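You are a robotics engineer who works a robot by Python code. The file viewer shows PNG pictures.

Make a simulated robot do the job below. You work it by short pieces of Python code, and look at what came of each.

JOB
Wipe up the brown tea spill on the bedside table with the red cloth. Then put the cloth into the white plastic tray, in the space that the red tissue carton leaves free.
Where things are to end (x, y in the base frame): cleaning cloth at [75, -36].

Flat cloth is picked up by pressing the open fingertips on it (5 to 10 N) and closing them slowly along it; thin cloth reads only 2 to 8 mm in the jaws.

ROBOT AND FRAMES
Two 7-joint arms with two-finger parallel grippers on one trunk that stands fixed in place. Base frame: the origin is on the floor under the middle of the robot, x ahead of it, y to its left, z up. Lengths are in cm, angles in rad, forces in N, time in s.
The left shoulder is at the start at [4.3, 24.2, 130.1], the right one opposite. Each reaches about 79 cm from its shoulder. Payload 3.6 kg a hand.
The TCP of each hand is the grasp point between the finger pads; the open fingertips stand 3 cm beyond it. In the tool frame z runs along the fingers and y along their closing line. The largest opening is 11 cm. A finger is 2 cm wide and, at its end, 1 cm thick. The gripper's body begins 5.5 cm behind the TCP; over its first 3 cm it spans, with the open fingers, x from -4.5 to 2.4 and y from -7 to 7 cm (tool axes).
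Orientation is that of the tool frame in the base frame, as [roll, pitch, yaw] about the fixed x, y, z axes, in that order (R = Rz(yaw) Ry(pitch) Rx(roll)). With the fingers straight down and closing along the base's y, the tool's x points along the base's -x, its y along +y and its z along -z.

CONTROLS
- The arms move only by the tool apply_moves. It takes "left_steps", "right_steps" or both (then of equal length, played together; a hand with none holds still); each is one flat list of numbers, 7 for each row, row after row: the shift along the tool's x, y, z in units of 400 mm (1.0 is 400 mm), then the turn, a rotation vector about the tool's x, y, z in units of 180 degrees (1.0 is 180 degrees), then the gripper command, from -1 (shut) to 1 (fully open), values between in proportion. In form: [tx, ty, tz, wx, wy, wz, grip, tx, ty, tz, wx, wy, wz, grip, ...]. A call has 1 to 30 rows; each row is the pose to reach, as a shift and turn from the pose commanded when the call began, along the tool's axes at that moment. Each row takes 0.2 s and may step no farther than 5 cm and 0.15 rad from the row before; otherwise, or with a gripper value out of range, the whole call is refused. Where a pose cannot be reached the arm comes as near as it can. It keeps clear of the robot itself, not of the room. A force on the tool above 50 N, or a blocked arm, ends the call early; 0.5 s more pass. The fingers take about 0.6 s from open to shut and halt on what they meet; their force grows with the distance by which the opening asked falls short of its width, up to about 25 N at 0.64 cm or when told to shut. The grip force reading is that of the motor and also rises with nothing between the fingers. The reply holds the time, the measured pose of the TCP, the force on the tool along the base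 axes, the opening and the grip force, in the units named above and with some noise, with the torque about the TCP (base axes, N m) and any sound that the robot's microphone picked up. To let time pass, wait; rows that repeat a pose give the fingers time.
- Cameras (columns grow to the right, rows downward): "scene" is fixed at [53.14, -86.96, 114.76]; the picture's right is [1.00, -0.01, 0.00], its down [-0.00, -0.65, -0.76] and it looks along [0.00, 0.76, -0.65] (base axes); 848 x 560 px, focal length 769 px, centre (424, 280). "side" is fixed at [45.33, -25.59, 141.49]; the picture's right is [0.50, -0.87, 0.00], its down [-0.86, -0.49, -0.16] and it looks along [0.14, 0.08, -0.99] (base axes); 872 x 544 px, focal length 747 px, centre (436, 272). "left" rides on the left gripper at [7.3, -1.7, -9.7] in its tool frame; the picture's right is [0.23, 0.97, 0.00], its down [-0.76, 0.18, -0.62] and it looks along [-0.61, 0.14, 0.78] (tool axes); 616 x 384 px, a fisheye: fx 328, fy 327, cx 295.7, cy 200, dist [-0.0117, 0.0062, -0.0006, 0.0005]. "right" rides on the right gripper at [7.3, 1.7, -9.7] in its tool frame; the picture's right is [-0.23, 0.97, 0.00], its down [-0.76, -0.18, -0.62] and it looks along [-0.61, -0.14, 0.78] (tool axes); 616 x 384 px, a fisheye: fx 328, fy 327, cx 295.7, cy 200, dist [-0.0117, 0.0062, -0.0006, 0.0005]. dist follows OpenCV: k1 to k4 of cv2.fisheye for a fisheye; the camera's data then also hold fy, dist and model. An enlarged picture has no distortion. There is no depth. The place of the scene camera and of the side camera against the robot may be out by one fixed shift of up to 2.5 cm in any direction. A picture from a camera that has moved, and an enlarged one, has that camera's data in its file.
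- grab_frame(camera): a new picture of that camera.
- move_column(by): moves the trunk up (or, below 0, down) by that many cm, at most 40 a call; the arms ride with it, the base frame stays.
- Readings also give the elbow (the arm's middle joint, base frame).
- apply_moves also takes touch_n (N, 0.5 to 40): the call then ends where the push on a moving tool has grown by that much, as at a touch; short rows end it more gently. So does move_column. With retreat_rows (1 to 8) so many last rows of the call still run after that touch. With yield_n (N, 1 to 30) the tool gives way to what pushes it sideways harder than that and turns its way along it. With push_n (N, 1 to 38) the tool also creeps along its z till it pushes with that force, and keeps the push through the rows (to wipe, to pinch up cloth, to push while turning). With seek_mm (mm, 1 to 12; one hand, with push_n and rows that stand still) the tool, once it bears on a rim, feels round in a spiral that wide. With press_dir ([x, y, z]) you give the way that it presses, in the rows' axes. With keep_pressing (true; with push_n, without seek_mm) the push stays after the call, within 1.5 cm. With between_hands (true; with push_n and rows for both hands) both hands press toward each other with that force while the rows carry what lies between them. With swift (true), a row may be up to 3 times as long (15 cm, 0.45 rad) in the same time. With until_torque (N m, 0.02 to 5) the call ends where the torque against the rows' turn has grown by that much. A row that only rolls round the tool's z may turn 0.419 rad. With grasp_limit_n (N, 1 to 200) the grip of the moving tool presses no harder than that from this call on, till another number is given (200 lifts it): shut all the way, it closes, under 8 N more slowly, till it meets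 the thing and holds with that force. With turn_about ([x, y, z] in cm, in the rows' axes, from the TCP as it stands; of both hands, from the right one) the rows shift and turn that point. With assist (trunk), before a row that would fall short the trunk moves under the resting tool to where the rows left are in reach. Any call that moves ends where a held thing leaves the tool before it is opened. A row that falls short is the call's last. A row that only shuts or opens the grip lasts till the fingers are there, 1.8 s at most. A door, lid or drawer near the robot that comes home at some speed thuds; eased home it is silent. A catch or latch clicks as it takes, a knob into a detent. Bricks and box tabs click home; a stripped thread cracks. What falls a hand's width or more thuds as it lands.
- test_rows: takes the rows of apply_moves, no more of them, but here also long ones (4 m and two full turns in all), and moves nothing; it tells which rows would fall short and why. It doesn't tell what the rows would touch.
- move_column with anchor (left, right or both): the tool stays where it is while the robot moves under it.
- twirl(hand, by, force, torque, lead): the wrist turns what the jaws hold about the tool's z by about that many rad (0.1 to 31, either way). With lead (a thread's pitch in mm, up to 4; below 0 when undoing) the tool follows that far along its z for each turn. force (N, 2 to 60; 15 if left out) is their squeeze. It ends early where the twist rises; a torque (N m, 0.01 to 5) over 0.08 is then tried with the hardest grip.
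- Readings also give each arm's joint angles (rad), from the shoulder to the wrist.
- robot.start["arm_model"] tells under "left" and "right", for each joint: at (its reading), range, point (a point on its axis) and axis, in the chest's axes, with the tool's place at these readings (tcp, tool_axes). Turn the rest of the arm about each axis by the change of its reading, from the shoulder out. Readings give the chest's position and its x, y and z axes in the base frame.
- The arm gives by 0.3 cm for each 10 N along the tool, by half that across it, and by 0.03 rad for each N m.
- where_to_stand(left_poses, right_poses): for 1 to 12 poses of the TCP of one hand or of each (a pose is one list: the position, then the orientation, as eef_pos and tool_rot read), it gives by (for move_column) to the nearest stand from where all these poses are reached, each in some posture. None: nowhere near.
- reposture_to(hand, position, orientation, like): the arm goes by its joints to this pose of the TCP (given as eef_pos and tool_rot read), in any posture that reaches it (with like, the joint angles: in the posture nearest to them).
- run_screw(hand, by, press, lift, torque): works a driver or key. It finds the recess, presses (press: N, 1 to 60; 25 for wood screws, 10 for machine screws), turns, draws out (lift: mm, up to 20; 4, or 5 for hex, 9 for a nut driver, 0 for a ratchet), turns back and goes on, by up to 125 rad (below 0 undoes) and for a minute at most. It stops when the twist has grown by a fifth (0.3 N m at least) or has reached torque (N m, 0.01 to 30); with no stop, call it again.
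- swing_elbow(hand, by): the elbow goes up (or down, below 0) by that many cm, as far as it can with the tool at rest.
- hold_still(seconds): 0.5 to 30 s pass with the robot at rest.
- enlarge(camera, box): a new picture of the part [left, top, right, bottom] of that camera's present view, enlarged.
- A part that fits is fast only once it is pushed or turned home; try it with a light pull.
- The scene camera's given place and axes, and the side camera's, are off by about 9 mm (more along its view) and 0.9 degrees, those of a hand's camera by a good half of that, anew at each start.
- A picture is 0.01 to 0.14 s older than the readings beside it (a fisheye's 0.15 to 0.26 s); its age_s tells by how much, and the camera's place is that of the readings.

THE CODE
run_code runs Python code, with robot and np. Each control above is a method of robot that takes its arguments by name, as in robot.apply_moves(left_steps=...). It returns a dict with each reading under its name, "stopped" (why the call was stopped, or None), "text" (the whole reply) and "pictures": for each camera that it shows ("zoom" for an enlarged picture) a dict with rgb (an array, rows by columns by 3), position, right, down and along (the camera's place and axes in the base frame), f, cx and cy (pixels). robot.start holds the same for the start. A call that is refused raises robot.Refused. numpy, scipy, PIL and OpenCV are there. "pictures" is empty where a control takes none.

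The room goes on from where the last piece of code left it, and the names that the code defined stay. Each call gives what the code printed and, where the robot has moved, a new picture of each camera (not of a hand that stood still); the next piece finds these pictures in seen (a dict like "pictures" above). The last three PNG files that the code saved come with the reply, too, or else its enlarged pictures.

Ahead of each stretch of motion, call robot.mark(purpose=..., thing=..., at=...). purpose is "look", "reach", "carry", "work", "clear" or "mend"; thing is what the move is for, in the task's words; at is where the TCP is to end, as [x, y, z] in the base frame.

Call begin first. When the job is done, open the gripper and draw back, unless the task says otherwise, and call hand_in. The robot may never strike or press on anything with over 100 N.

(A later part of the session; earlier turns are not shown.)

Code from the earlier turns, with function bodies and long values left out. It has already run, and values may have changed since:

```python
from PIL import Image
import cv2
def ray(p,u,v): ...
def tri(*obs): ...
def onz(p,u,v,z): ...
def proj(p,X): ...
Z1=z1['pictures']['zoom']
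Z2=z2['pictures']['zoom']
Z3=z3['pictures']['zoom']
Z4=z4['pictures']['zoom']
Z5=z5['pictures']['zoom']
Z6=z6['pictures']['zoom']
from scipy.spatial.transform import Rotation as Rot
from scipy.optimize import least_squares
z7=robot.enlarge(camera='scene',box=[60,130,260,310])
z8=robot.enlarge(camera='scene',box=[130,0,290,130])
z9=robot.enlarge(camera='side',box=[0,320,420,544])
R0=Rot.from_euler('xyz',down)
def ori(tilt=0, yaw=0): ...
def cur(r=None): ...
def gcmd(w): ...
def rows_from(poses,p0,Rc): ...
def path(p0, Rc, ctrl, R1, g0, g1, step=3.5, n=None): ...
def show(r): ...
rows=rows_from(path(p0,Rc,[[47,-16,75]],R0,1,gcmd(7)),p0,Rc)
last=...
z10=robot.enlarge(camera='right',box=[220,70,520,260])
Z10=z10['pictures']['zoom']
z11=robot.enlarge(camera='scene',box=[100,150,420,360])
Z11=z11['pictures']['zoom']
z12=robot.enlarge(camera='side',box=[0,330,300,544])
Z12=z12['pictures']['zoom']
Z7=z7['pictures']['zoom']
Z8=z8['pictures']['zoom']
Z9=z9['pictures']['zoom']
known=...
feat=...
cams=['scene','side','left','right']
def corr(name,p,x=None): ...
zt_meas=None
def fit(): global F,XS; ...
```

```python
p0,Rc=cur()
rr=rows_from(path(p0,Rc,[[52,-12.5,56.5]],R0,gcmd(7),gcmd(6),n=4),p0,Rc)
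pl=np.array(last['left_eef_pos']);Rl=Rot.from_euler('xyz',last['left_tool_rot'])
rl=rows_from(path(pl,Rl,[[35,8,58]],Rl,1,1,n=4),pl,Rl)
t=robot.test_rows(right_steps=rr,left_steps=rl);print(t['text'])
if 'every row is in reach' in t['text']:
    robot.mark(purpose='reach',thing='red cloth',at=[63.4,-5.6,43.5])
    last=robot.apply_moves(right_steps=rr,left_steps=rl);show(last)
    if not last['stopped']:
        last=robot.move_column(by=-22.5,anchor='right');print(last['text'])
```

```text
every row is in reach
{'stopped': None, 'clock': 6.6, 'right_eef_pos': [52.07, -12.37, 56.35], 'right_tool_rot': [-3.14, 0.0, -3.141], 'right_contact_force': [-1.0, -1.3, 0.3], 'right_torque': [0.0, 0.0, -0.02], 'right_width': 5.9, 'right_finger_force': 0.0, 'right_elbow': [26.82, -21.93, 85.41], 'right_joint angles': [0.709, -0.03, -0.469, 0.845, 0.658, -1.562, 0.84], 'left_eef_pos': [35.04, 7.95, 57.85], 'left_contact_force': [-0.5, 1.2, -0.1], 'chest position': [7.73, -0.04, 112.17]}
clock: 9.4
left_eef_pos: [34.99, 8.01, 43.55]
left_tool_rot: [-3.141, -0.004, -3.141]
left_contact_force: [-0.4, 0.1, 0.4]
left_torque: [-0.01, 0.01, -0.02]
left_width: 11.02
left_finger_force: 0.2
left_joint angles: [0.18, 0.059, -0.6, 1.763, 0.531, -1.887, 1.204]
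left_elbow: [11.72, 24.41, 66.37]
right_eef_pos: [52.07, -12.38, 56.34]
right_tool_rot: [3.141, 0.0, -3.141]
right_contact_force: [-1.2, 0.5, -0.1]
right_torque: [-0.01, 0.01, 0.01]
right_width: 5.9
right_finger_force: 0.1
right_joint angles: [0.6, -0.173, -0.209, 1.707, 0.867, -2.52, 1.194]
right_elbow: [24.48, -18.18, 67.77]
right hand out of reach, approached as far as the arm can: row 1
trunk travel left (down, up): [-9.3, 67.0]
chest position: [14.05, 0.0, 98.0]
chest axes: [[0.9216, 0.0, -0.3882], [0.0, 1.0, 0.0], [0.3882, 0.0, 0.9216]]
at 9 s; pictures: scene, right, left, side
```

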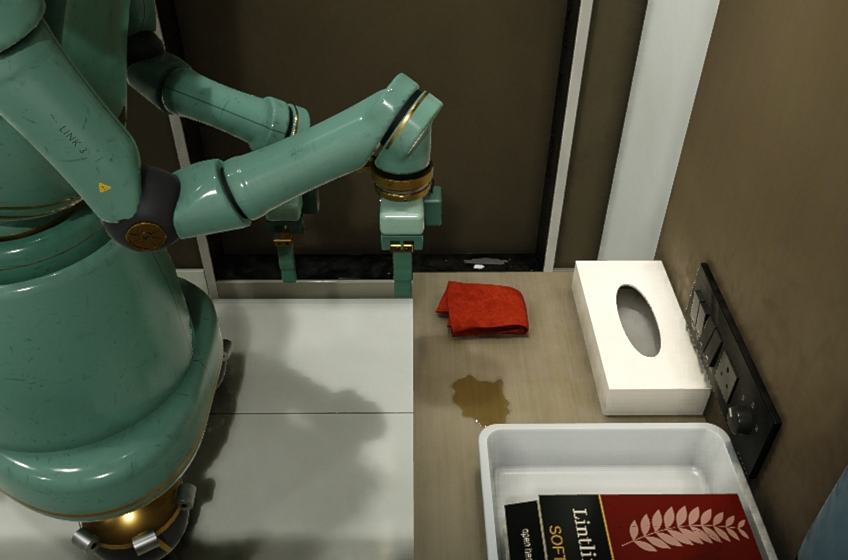

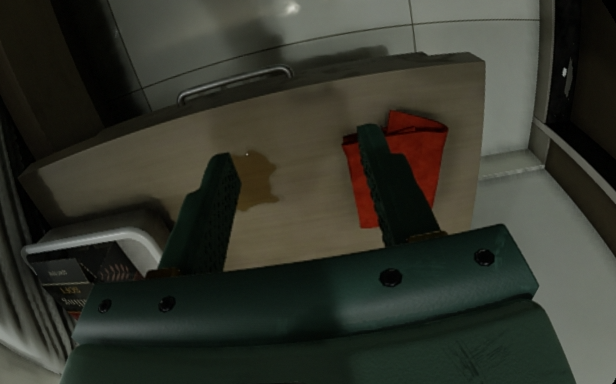

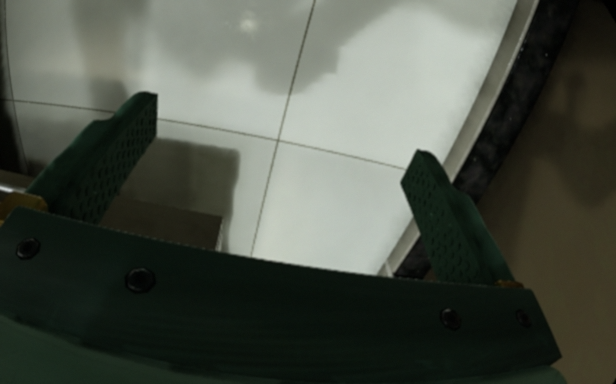

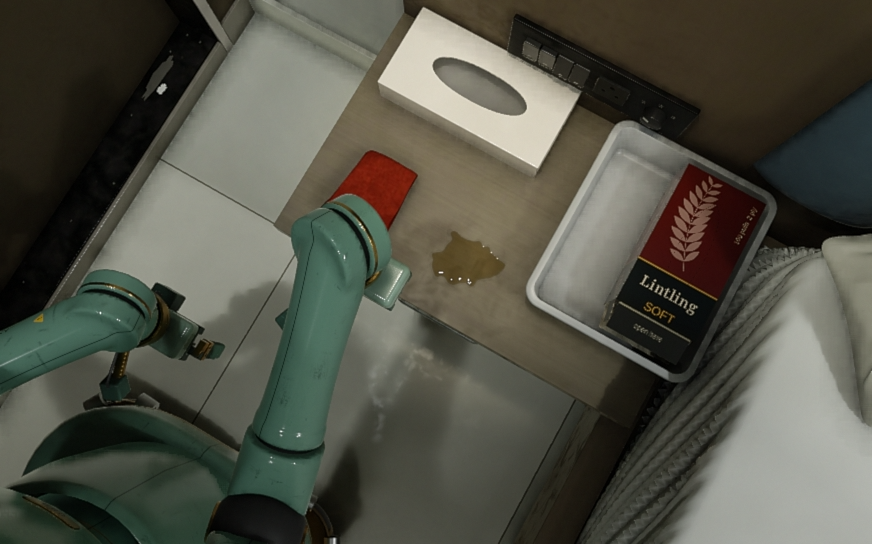

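```python
C=dict(seen)
z13=robot.enlarge(camera='right',box=[310,40,510,240]);Z13=z13['pictures']['zoom']
for p in [[63.4,-5.6,43],[62,-26,43],[75,-35.5,58],[75,-35.5,46],[74,-35.5,45]]:
    out=[]
    for t in (0,0.15,0.3,0.45):
        r=robot.where_to_stand(right_poses=[p+ori(t).as_euler('xyz').tolist()]);out.append(r['text'])
    print(p,out)
p0,Rc=cur()
rows=rows_from(path(p0,Rc,[[63.4,-5.6,56]],R0,gcmd(6),gcmd(6)),p0,Rc)
print(robot.test_rows(right_steps=rows)['text'])
for n in ('corner','cl_tl','cl_flap','cl_nl','cl_nr'): print(n,proj(corr('right',Z13),F[n]))
```

```text
[63.4, -5.6, 43] ['by: None', 'by: None', 'by: None', 'by: 0.0']
[62, -26, 43] ['by: None', 'by: 0.0', 'by: 0.0', 'by: 0.0']
[75, -35.5, 58] ['by: None', 'by: None', 'by: None', 'by: 0.0']
[75, -35.5, 46] ['by: None', 'by: None', 'by: None', 'by: None']
[74, -35.5, 45] ['by: None', 'by: None', 'by: None', 'by: None']
every row is in reach
corner [503.07769772  98.34494329]
cl_tl [353.8086969  311.58744082]
cl_flap [195.60582816 272.26209549]
cl_nl [ 70.5524714 364.2426767]
cl_nr [117.27070166 560.29929185]
at 9 s; pictures: scene, side, 054_zoom.png
```

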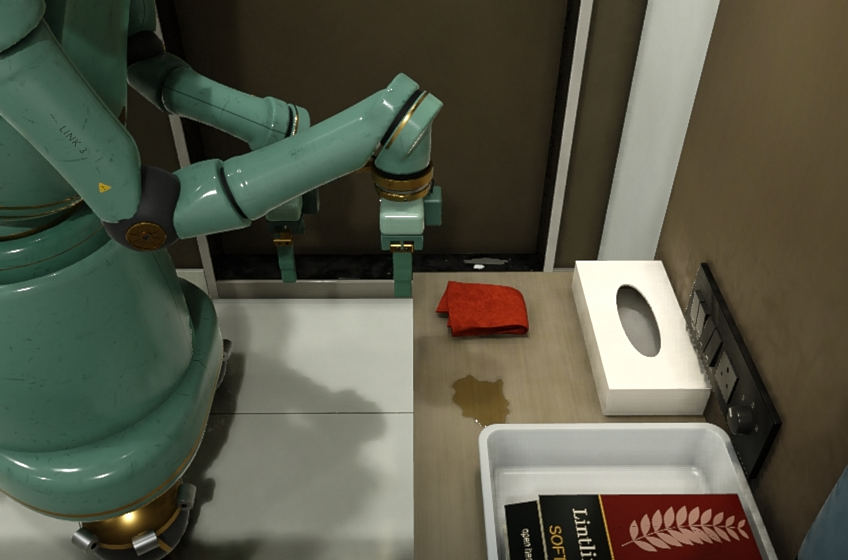

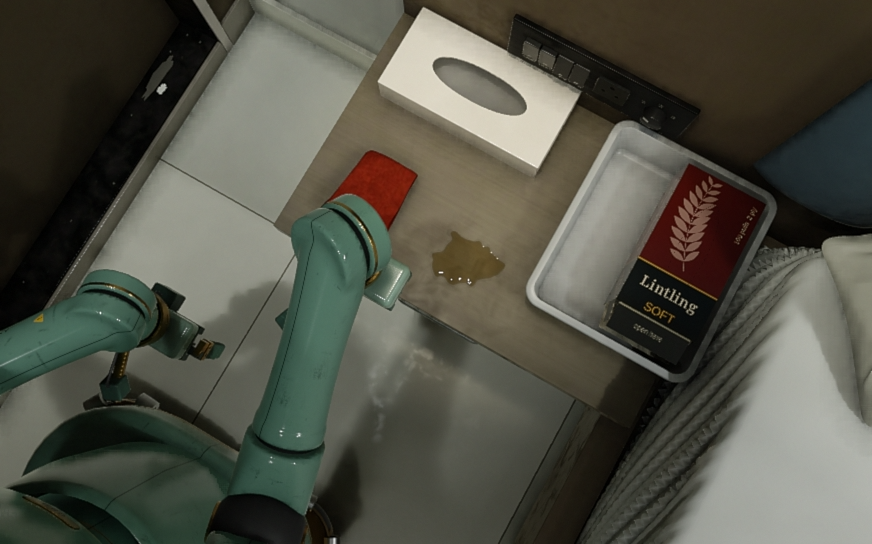

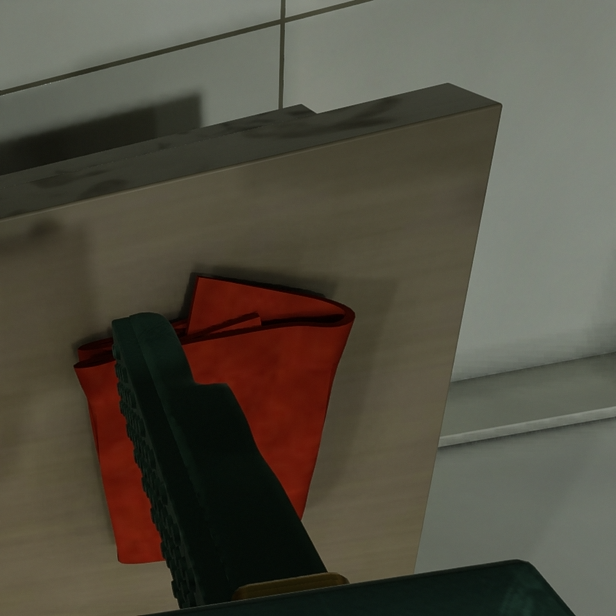

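```python
robot.mark(purpose='reach',thing='red cloth',at=[63.7,-5.6,43.7])
rows=rows_from(path(p0,Rc,[[63.7,-5.6,56.2]],R0,gcmd(6),gcmd(6)),p0,Rc)
last=robot.apply_moves(right_steps=rows);show(last);D0=last
if not last['stopped']:
    last=robot.move_column(by=-9);print(last['text'])
z14=robot.enlarge(camera='scene',box=[400,220,620,400]);Z14=z14['pictures']['zoom']
```

```text
{'stopped': None, 'clock': 11.1, 'right_eef_pos': [63.69, -5.61, 56.13], 'right_tool_rot': [-3.14, -0.002, -3.141], 'right_contact_force': [0.0, -0.1, 0.4], 'right_torque': [0.0, 0.02, 0.0], 'right_width': 5.9, 'right_finger_force': 0.1, 'right_elbow': [37.12, -16.55, 75.31], 'right_joint angles': [1.077, -0.211, -0.339, 0.965, 0.745, -2.058, 1.091], 'left_eef_pos': [34.99, 8.0, 43.51], 'left_contact_force': [-0.1, 0.5, 0.3], 'chest position': [14.05, 0.0, 97.99]}
clock: 12.7
left_eef_pos: [34.87, 8.0, 34.75]
left_tool_rot: [-3.141, -0.001, -3.141]
left_contact_force: [-0.8, -0.8, -0.1]
left_torque: [0.01, 0.01, -0.01]
left_width: 11.02
left_finger_force: 0.0
left_joint angles: [0.197, 0.082, -0.628, 1.854, 0.454, -1.855, 1.215]
left_elbow: [11.73, 24.87, 57.8]
right_eef_pos: [63.78, -5.67, 47.32]
right_tool_rot: [3.139, 0.0, -3.141]
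right_contact_force: [-0.7, -0.3, 0.7]
right_torque: [0.0, 0.01, 0.01]
right_width: 5.9
right_finger_force: 0.1
right_joint angles: [0.998, -0.412, -0.045, 1.257, 0.419, -2.185, 0.935]
right_elbow: [35.23, -11.68, 63.86]
trunk travel left (down, up): [-0.3, 76.0]
chest position: [18.56, -0.01, 89.04]
chest axes: [[0.8588, 0.0, -0.5123], [0.0, 1.0, -0.0001], [0.5123, 0.0, 0.8588]]
at 13 s; pictures: scene, right, left, side, 079_zoom.png
```

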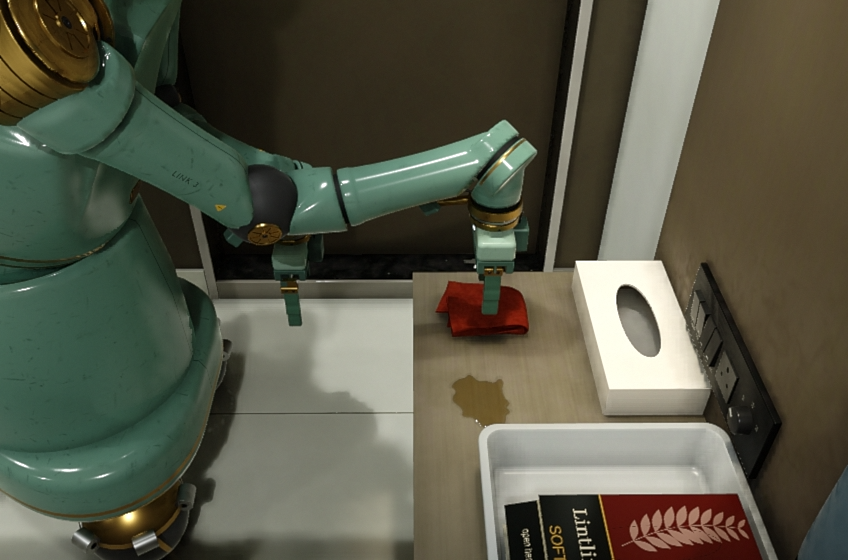

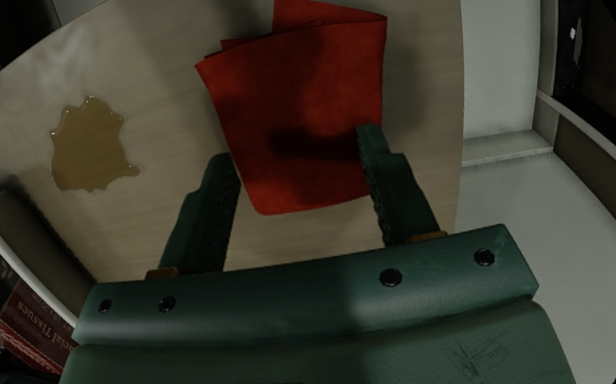

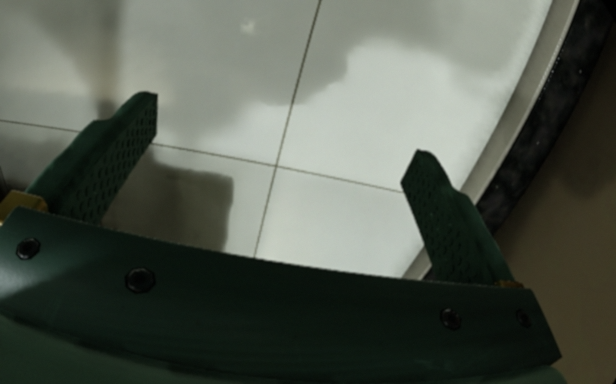

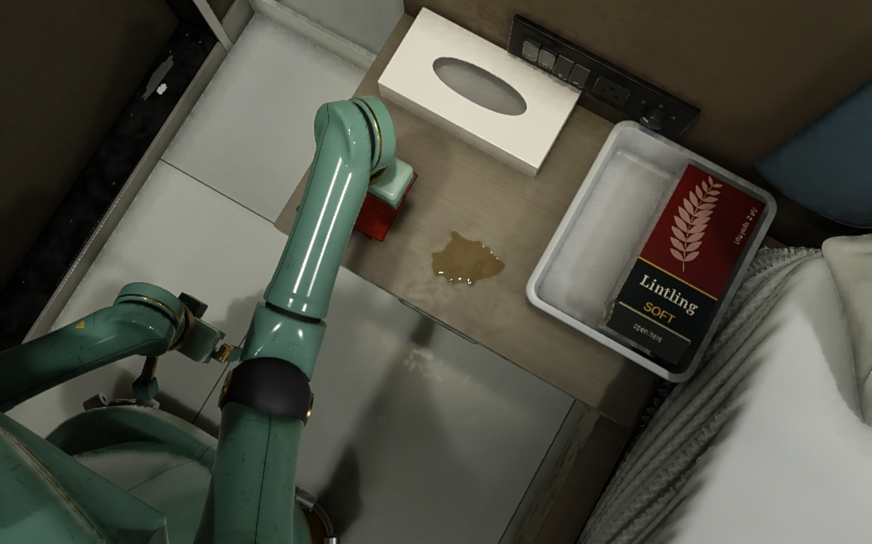

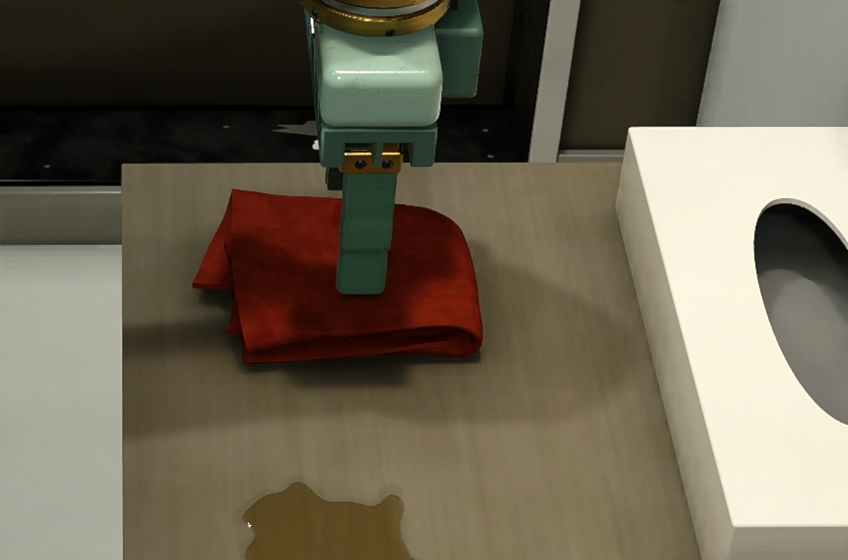

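```python
D=dict(seen);H=D['right']
feat['corner'].append(('right',Z13,501,104));feat['cl_tl']+= [('right',Z13,354,315),('right',H,387,18)]
feat['cl_nl']+=[('right',Z13,74,367),('right',H,195,65)]
feat['spillA'].append(('right',H,139,171));feat['spillB'].append(('right',H,124,119));feat['spillC'].append(('right',H,59,190))
known.append(('scene',Z14,361,294,[63.78,-5.67-3.85,44.38]))
fit()
Hc=corr('right',H)
im=cv2.resize(H['rgb'].copy(),None,fx=2,fy=2)
for z,col in((44.32,(0,255,255)),(42,(255,255,0))):
  for s in(-1,1):
    q=[proj(Hc,[63.78+a,-5.67+s*b,z])*2 for a,b in[(-1,2.95),(1,2.95),(1,3.95),(-1,3.95)]]
    cv2.polylines(im,[np.int32(q)],True,col,1)
Image.fromarray(im).save('o.png')
for uv in[(195,65),(218,120),(232,160),(258,213),(387,18),(382,70),(382,120),(370,195)]: print('cloth',uv,onz(Hc,*uv,41.9))
for uv in[(90,96),(66,108),(52,133),(50,165),(59,190),(100,190),(139,171),(124,119)]: print('spill',uv,onz(Hc,*uv,F['corner'][2]))
```

```text
cost 15.160302223380548
[[-0.16  -0.741  0.29   0.003  0.014 -0.001]
 [ 0.533  0.87  -0.492 -0.003 -0.003  0.003]
 [ 0.225  0.367  0.547 -0.008  0.012 -0.002]
 [ 0.016 -0.057 -0.79   0.    -0.004 -0.002]]
corner [53.35  4.87 39.73]
spillA [ 64.92 -17.37  39.76]
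spillB [ 60.78 -16.52  39.74]
spillC [ 64.37 -26.1   39.73]
boxb [ 77.37 -23.55  39.75]
boxt [ 77.29 -23.48  44.59]
cl_tl [58.51 -0.18 42.16]
cl_flap [56.57 -5.11 40.63]
cl_nl [58.78 -9.93 41.47]
cl_nr [69.27 -9.31 41.41]
cl_fr [68.72 -1.82 42.01]
cart1 [ 86.56 -40.46  47.56]
cart2 [ 72.27 -40.39  47.49]
rimL [ 61.23 -30.43  46.12]
rimR [ 87.97 -30.24  45.99]
cloth (195, 65) [58.78 -9.7  41.9 ]
cloth (218, 120) [62.04 -9.57 41.9 ]
cloth (232, 160) [64.63 -9.65 41.9 ]
cloth (258, 213) [68.78 -9.37 41.9 ]
cloth (387, 18) [58.59 -0.11 41.9 ]
cloth (382, 70) [61.21 -0.73 41.9 ]
cloth (382, 120) [64.   -1.05 41.9 ]
cloth (370, 195) [68.94 -2.23 41.9 ]
spill (90, 96) [ 58.52 -18.22  39.73]
spill (66, 108) [ 58.54 -20.68  39.73]
spill (52, 133) [ 59.76 -23.22  39.73]
spill (50, 165) [ 62.08 -25.39  39.73]
spill (59, 190) [ 64.46 -26.18  39.73]
spill (100, 190) [ 65.55 -21.8   39.73]
spill (139, 171) [ 64.9  -17.39  39.73]
spill (124, 119) [ 60.9  -16.49  39.73]
at 13 s; pictures: o.png
```

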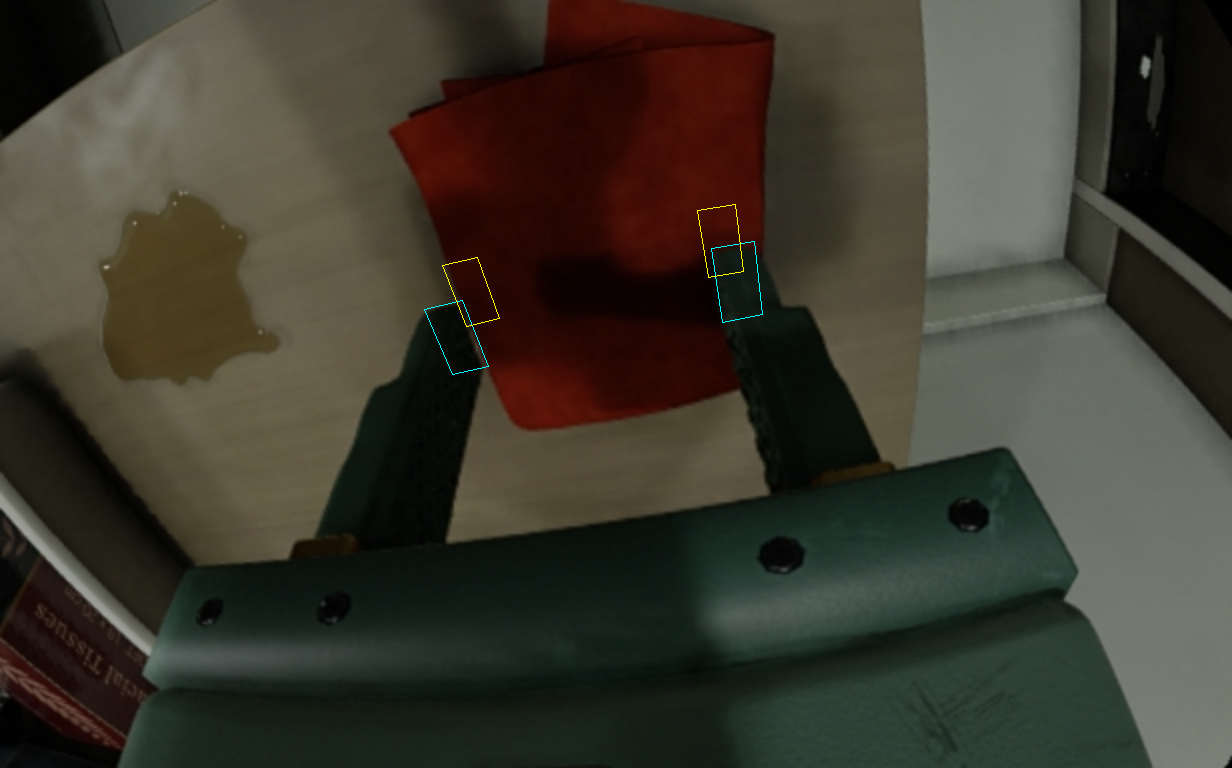

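```python
robot.mark(purpose='reach',thing='red cloth',at=[63.8,-5.35,43.7])
p0,Rc=cur()
g=gcmd(5.6)
poses=[([63.8,-5.35,z],R0,g) for z in (46.5,45.8,45.2,44.7,44.3,43.9,43.6,43.3,43.0)]
last=robot.apply_moves(right_steps=rows_from(poses,p0,Rc),touch_n=4);print(last['text'])
z=robot.enlarge(camera='scene',box=[420,250,560,360])
```

```text
clock: 15.0
left_eef_pos: [34.93, 8.0, 34.72]
left_tool_rot: [3.14, -0.002, -3.141]
left_contact_force: [-0.4, 0.1, 0.4]
left_torque: [0.03, 0.02, 0.01]
left_width: 11.02
left_finger_force: 0.1
left_joint angles: [0.197, 0.084, -0.628, 1.852, 0.454, -1.854, 1.215]
left_elbow: [11.73, 24.87, 57.8]
right_eef_pos: [63.62, -5.41, 44.19]
right_tool_rot: [-3.141, 0.001, 3.141]
right_contact_force: [0.6, 1.2, 3.0]
right_torque: [0.01, -0.02, 0.03]
right_width: 5.59
right_finger_force: 0.0
right_joint angles: [1.016, -0.276, -0.241, 1.155, 0.578, -2.08, 1.033]
right_elbow: [36.38, -14.99, 63.04]
right joints allow a turn about the tool's z of: [2.094, -4.363]
trunk travel left (down, up): [-0.3, 76.0]
chest position: [18.58, 0.0, 89.01]
chest axes: [[0.8586, 0.0, -0.5127], [0.0, 1.0, -0.0001], [0.5127, 0.0001, 0.8586]]
stopped in row 7 (right hand): the force on the tool changed by as much as was asked; the commanded pose now lies on the row's line, as far along as the tool got
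at 15 s; pictures: scene, right, side, 082_zoom.png
```

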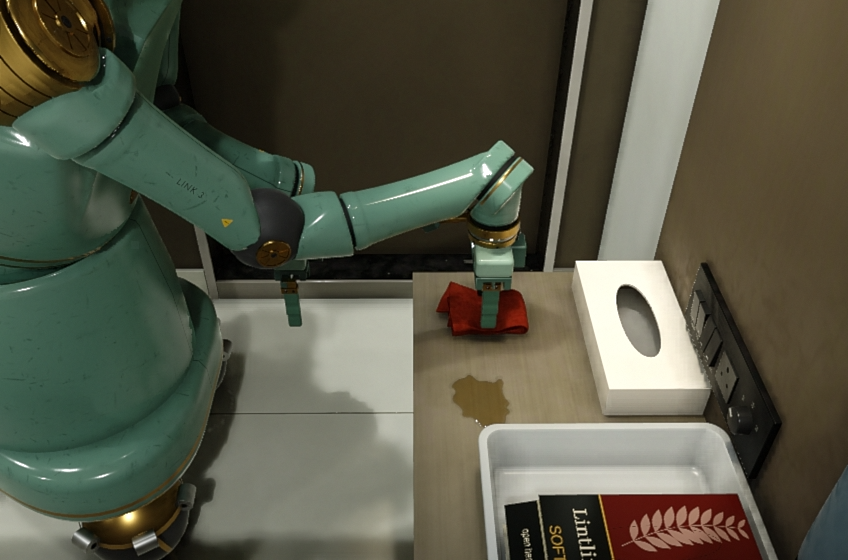

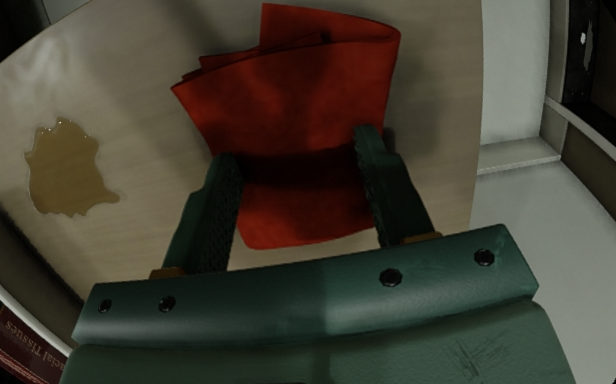

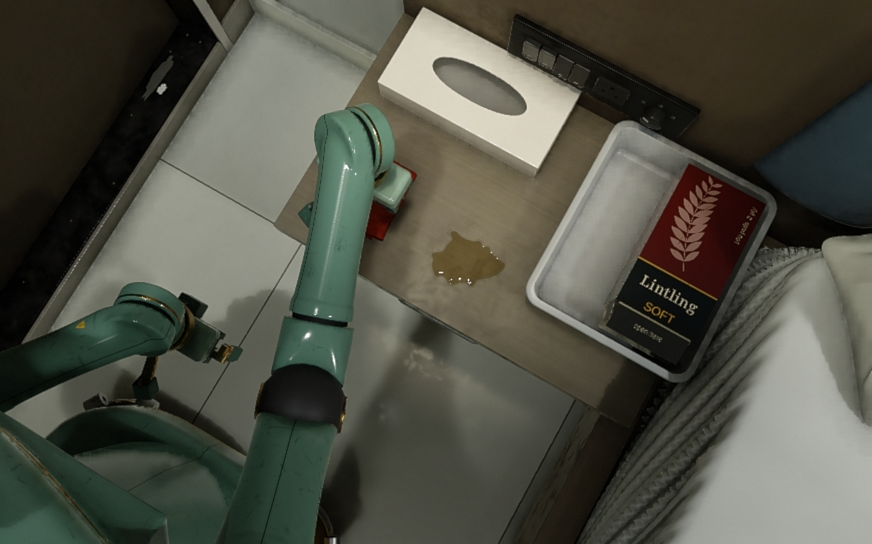

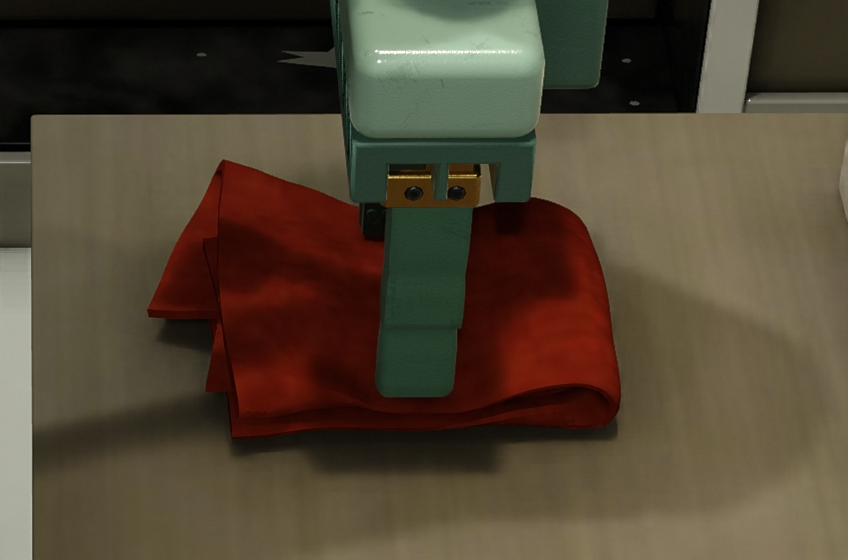

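```python
robot.mark(purpose='reach',thing='red cloth',at=[63.6,-5.4,44.0])
gs=[g]*4+[gcmd(w) for w in np.linspace(5.1,0,11)]+[-1]
rows=sum([[0,0,0,0,0,0,x] for x in gs],[])
last=robot.apply_moves(right_steps=rows,push_n=7);print(last['text'])
z=robot.enlarge(camera='scene',box=[420,250,560,360])
```

```text
clock: 18.5
left_eef_pos: [34.91, 7.99, 34.73]
left_tool_rot: [3.14, -0.001, -3.141]
left_contact_force: [0.9, -0.2, 0.5]
left_mean force: [0.1, 0.1, 0.05]
left_torque: [0.0, 0.0, 0.02]
left_width: 11.02
left_finger_force: 0.1
left_joint angles: [0.197, 0.082, -0.628, 1.852, 0.454, -1.854, 1.215]
left_elbow: [11.73, 24.87, 57.8]
right_eef_pos: [63.84, -5.3, 44.09]
right_tool_rot: [-3.138, 0.003, -3.138]
right_contact_force: [0.1, -0.1, 6.3]
right_mean force: [-0.09, -0.19, 6.33]
right_torque: [-0.01, 0.0, 0.02]
right_width: 2.13
right_finger_force: 24.7
right_joint angles: [1.019, -0.276, -0.243, 1.145, 0.572, -2.07, 1.026]
right_elbow: [36.76, -15.13, 62.83]
right joints allow a turn about the tool's z of: [2.094, -4.363]
trunk travel left (down, up): [-0.3, 76.0]
chest position: [18.55, -0.01, 89.02]
chest axes: [[0.8588, -0.0001, -0.5123], [0.0, 1.0, -0.0001], [0.5123, 0.0, 0.8588]]
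at 19 s; pictures: scene, right, side, 085_zoom.png
```

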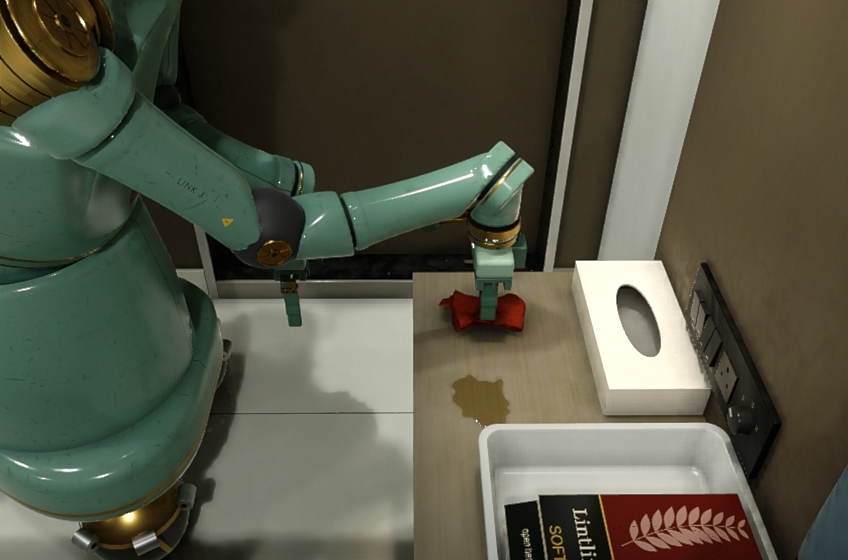

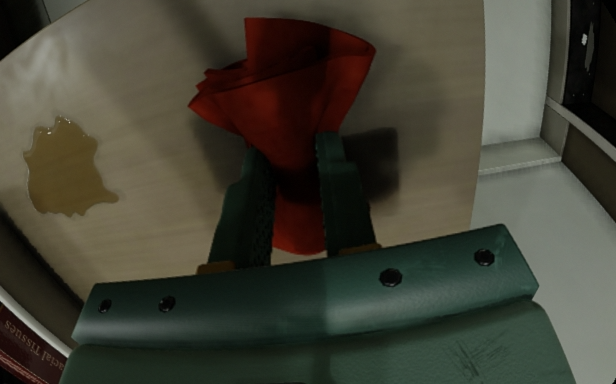

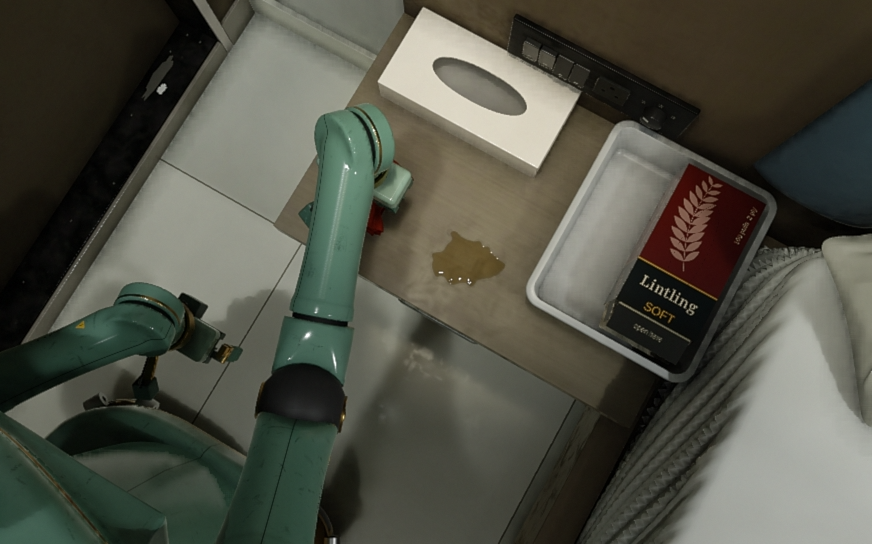

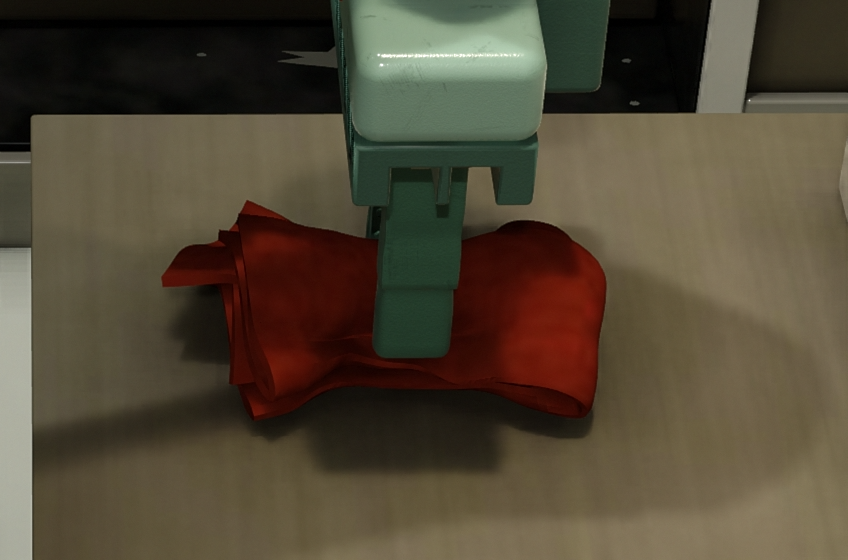

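```python
Z3c=corr('side',Z3);Z4c=corr('scene',Z4);Z1c=corr('side',Z1)
for uv in[(250,330),(300,240),(350,150),(405,52)]: print('side rim outer',onz(Z3c,*uv,46.0))
for uv in[(100,220),(300,219),(600,218)]: print('scene rim outer',onz(Z4c,*uv,46.1))
for uv in[(100,235),(300,234),(600,232)]: print('scene rim inner',onz(Z4c,*uv,46.1))
for uv in[(110,335),(300,330),(590,330)]: print('scene floor edge',onz(Z4c,*uv,40.3))
for uv in[(260,372),(500,505),(445,42),(690,175)]: print('side rim ends',onz(Z3c,*uv,46.0))
for uv in[(512,140),(395,355)]: print('carton base',onz(Z3c,*uv,40.2))
Cc=corr('right',C['right'])
for uv in[(160,250),(145,233),(125,227)]: print('hand rim',onz(Cc,*uv,46.0))
H2=corr('right',seen['right'])
for uv in[(0,262),(35,298),(70,320)]: print('hand rim2',onz(H2,*uv,46.0))
for uv in[(189,105),(245,18),(376,48),(245,140),(340,125),(272,248)]: print('cloth',onz(H2,*uv,41))
```

```text
side rim outer [ 62.75 -29.8   46.  ]
side rim outer [ 70.31 -29.81  46.  ]
side rim outer [ 78.02 -29.82  46.  ]
side rim outer [ 86.63 -29.87  46.  ]
scene rim outer [ 63.15 -29.91  46.1 ]
scene rim outer [ 72.33 -29.92  46.1 ]
scene rim outer [ 86.15 -29.97  46.1 ]
scene rim inner [ 63.07 -30.77  46.1 ]
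scene rim inner [ 72.18 -30.79  46.1 ]
scene rim inner [ 85.92 -30.78  46.1 ]
scene floor edge [ 63.86 -32.02  40.3 ]
scene floor edge [ 72.83 -31.81  40.3 ]
scene floor edge [ 86.52 -31.93  40.3 ]
side rim ends [ 60.45 -31.85  46.  ]
side rim ends [ 60.5 -50.9  46. ]
side rim ends [ 88.77 -32.08  46.  ]
side rim ends [ 88.53 -52.18  46.  ]
carton base [ 86.92 -40.55  40.2 ]
carton base [ 67.56 -40.43  40.2 ]
hand rim [ 63.6  -29.11  46.  ]
hand rim [ 61.11 -29.49  46.  ]
hand rim [ 59.96 -31.31  46.  ]
hand rim2 [ 63.48 -24.32  46.  ]
hand rim2 [ 67.11 -24.23  46.  ]
hand rim2 [ 69.64 -22.73  46.  ]
cloth [60.06 -9.54 41.  ]
cloth [57.01 -5.94 41.  ]
cloth [59.36 -1.02 41.  ]
cloth [62.47 -7.56 41.  ]
cloth [62.67 -3.11 41.  ]
cloth [69.84 -8.28 41.  ]
at 19 s; pictures: none, as the robot has not moved
```

```python
ims=[]
for Hh in (C['right'],D['right'],last['pictures']['right']):
    Hc=corr('right',Hh);im=Hh['rgb'].copy();im=np.clip(im.astype(float)*1.8,0,255).astype(np.uint8)
    print(Hh['position'],Hh['cx'],Hh['along'])
    for (y,z),col in(((-29.85,46.1),(0,255,255)),((-31.5,39.75),(255,255,0)),((-40.4,47.5),(255,0,255))):
        q=[proj(Hc,[x,y,z]) for x in np.linspace(62,80,20)]
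        cv2.polylines(im,[np.int32(q)],False,col,1)
    ims.append(im)
Image.fromarray(np.vstack(ims)).save('o.png')
```

```text
Traceback (most recent call last):
  File "code17", line 3, in <module>
    for Hh in (C['right'],D['right'],last['pictures']['right']):
                                     ~~~~~~~~~~~~~~~~^^^^^^^^^
KeyError: 'right'
at 19 s; pictures: none, as the robot has not moved
```

```python
E=dict(seen)
ims=[]
for Hh in (C['right'],D['right'],E['right']):
    Hc=corr('right',Hh);im=Hh['rgb'].copy();im=np.clip(im.astype(float)*1.8,0,255).astype(np.uint8)
    print(Hh['position'],Hh['cx'],Hh['along'])
    for (y,z),col in(((-29.85,46.1),(0,255,255)),((-31.5,39.75),(255,255,0)),((-40.4,47.5),(255,0,255))):
        q=[proj(Hc,[x,y,z]) for x in np.linspace(62,80,20)]
        cv2.polylines(im,[np.int32(q)],False,col,1)
    ims.append(im)
Image.fromarray(np.vstack(ims)).save('o.png')
```

```text
[ 44.83 -10.69  66.13] 295.7 [ 0.6077 -0.1416 -0.7815]
[56.61 -4.03 57.07] 295.7 [ 0.6071 -0.1394 -0.7824]
[56.5  -3.66 53.92] 295.7 [ 0.6097 -0.1418 -0.7798]
at 19 s; pictures: o.png
```

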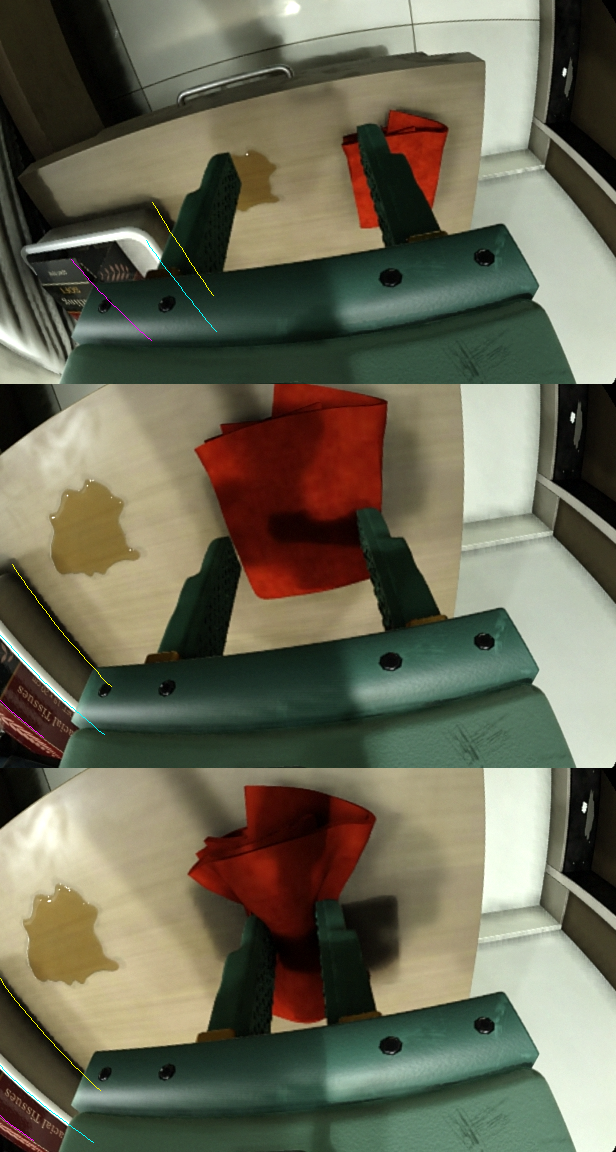

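```python
robot.mark(purpose='work',thing='tea spill',at=[62.6,-25.2,44.0])
p0,Rc=cur()
def wipe_rows(xy,p0,Rc):
    return rows_from([([x,y,p0[2]],Rc,-1) for x,y in xy],p0,Rc)
xy=[(63.7,-6.0),(63.4,-7.3),(63.0,-8.8),(62.5,-10.3),(62.2,-11.8),(62,-13.1)]+[(62,y) for y in np.arange(-14.1,-22.2,-0.9)]+[(62.1,-22.3),(62.2,-23.2),(62.4,-24.0),(62.5,-24.7),(62.6,-25.2)]
rows=wipe_rows(xy,p0,R0)
t=robot.test_rows(right_steps=rows);print(t['text'])
if 'every row is in reach' in t['text']:
    last=robot.apply_moves(right_steps=rows,push_n=6);show(last)
z=robot.enlarge(camera='scene',box=[410,300,590,440])
```

```text
every row is in reach
{'stopped': None, 'clock': 22.9, 'right_eef_pos': [62.55, -25.05, 44.17], 'right_tool_rot': [3.136, 0.001, -3.138], 'right_contact_force': [-0.2, 3.7, 6.5], 'right_torque': [0.21, 0.03, -0.05], 'right_width': 2.12, 'right_finger_force': 23.4, 'right_elbow': [33.69, -23.95, 59.81], 'right_joint angles': [0.895, -0.017, 0.052, 1.433, 0.771, -2.241, 0.749], 'left_eef_pos': [34.91, 8.0, 34.73], 'left_contact_force': [-0.3, 0.2, 0.7], 'chest position': [18.55, 0.01, 89.02]}
at 23 s; pictures: scene, right, side, 089_zoom.png
```

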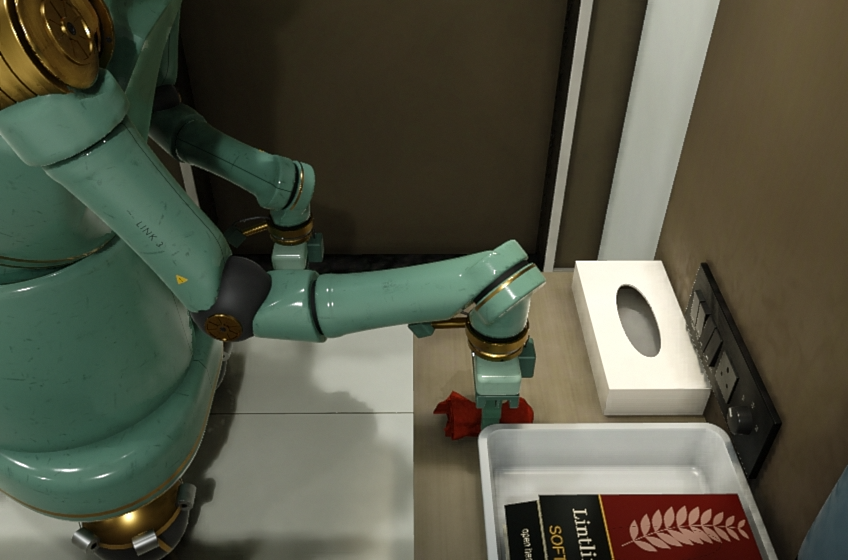

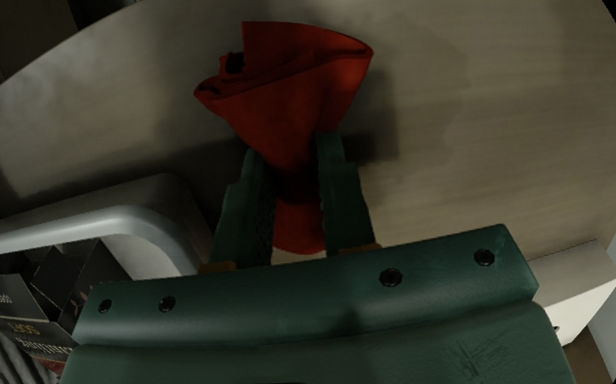

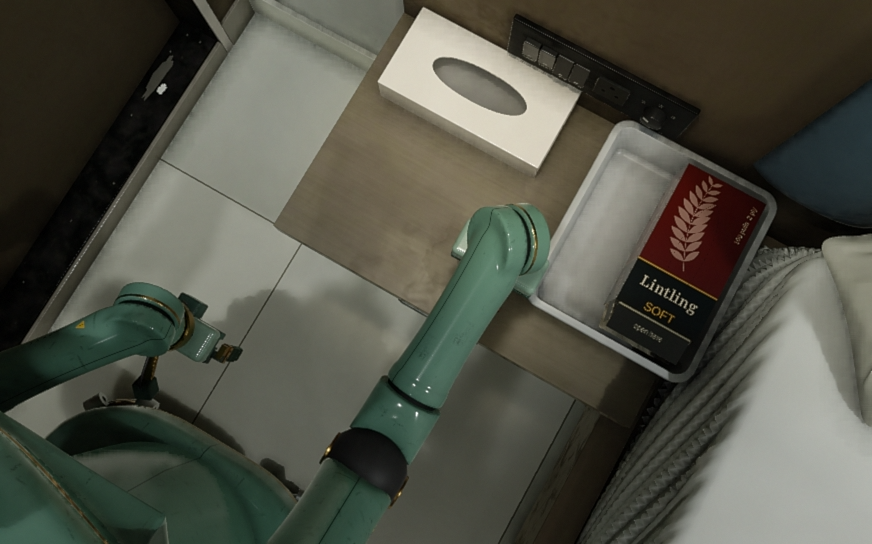

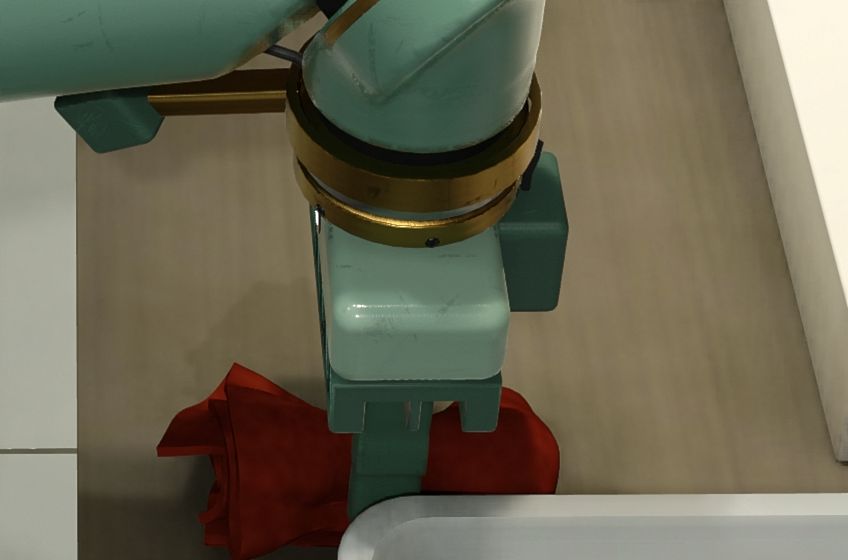

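```python
z=robot.enlarge(camera='right',box=[300,0,540,230]);Z=z['pictures']['zoom']
a=Z['rgb'].astype(float)
Image.fromarray(np.hstack([Z['rgb'],np.clip((a-40)*3.2,0,255).astype(np.uint8)])).save('o.png')
z=robot.enlarge(camera='right',box=[100,0,340,260]);Z=z['pictures']['zoom']
a=Z['rgb'].astype(float)
Image.fromarray(np.hstack([Z['rgb'],np.clip((a)*3,0,255).astype(np.uint8)])).save('o2.png')
```

```text
at 23 s; pictures: o.png, o2.png
```

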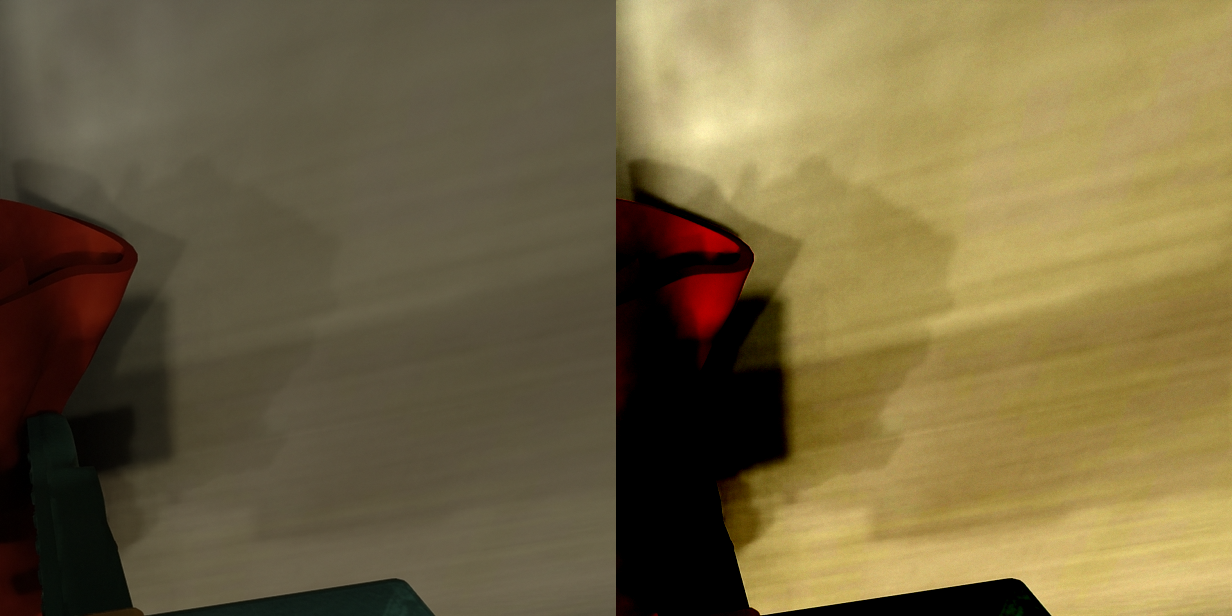

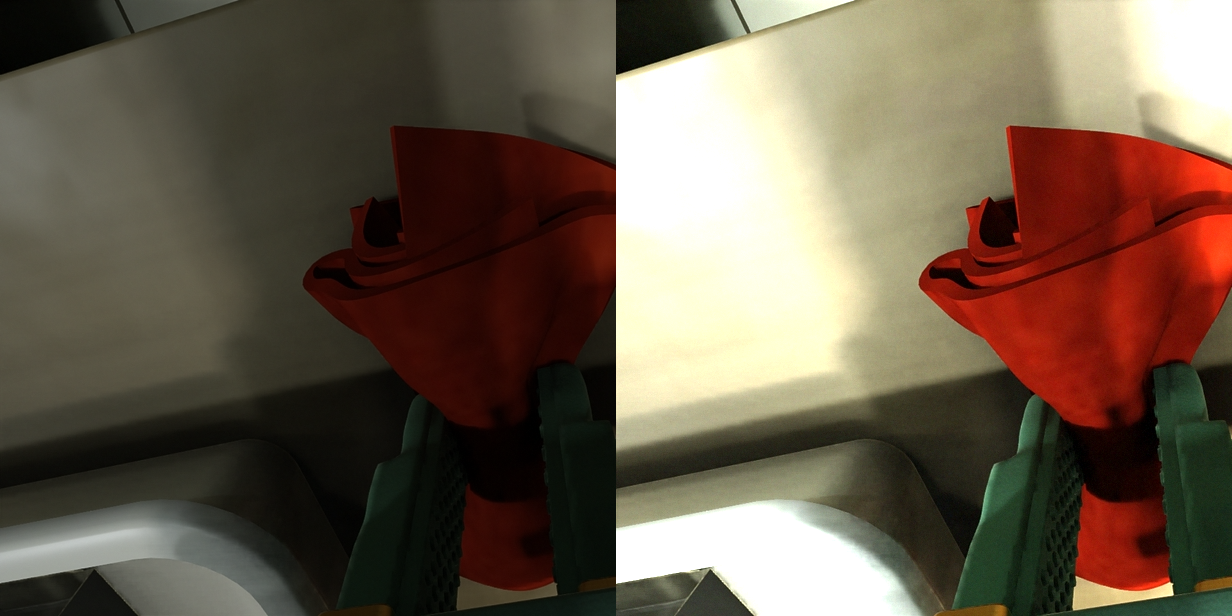

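```python
robot.mark(purpose='work',thing='tea spill',at=[62,-13.5,44.1])
p0,Rc=cur()
xy=[(63.1,-25.4),(63.8,-25.4),(64.2,-24.9),(64.1,-24.1),(63.8,-23.3),(63.4,-22.5),(63.0,-21.7),(62.6,-20.9),(62.3,-20.1)]+[(62,y) for y in np.linspace(-19.2,-13.2,8)]
last=robot.apply_moves(right_steps=wipe_rows(xy,p0,R0),push_n=6);show(last)
z=robot.enlarge(camera='right',box=[20,20,300,270]);Z=z['pictures']['zoom']
a=Z['rgb'].astype(float)
Image.fromarray(np.hstack([Z['rgb'],np.clip((a-30)*3,0,255).astype(np.uint8)])).save('o.png')
z=robot.enlarge(camera='scene',box=[410,320,570,440]);Image.fromarray(z['pictures']['zoom']['rgb']).save('o2.png')
z=robot.enlarge(camera='side',box=[400,200,560,320]);Image.fromarray(z['pictures']['zoom']['rgb']).save('o3.png')
```

```text
{'stopped': None, 'clock': 26.8, 'right_eef_pos': [61.97, -13.52, 44.02], 'right_tool_rot': [-3.131, 0.001, -3.137], 'right_contact_force': [0.1, -3.1, 7.0], 'right_torque': [-0.13, 0.01, 0.01], 'right_width': 2.09, 'right_finger_force': 23.1, 'right_elbow': [33.42, -17.61, 60.72], 'right_joint angles': [0.892, -0.208, -0.089, 1.393, 0.606, -2.206, 0.899], 'left_eef_pos': [34.92, 7.99, 34.73], 'left_contact_force': [0.5, -0.9, 0.1], 'chest position': [18.55, -0.02, 89.02]}
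at 27 s; pictures: scene, right, side, o.png, o2.png, o3.png
```

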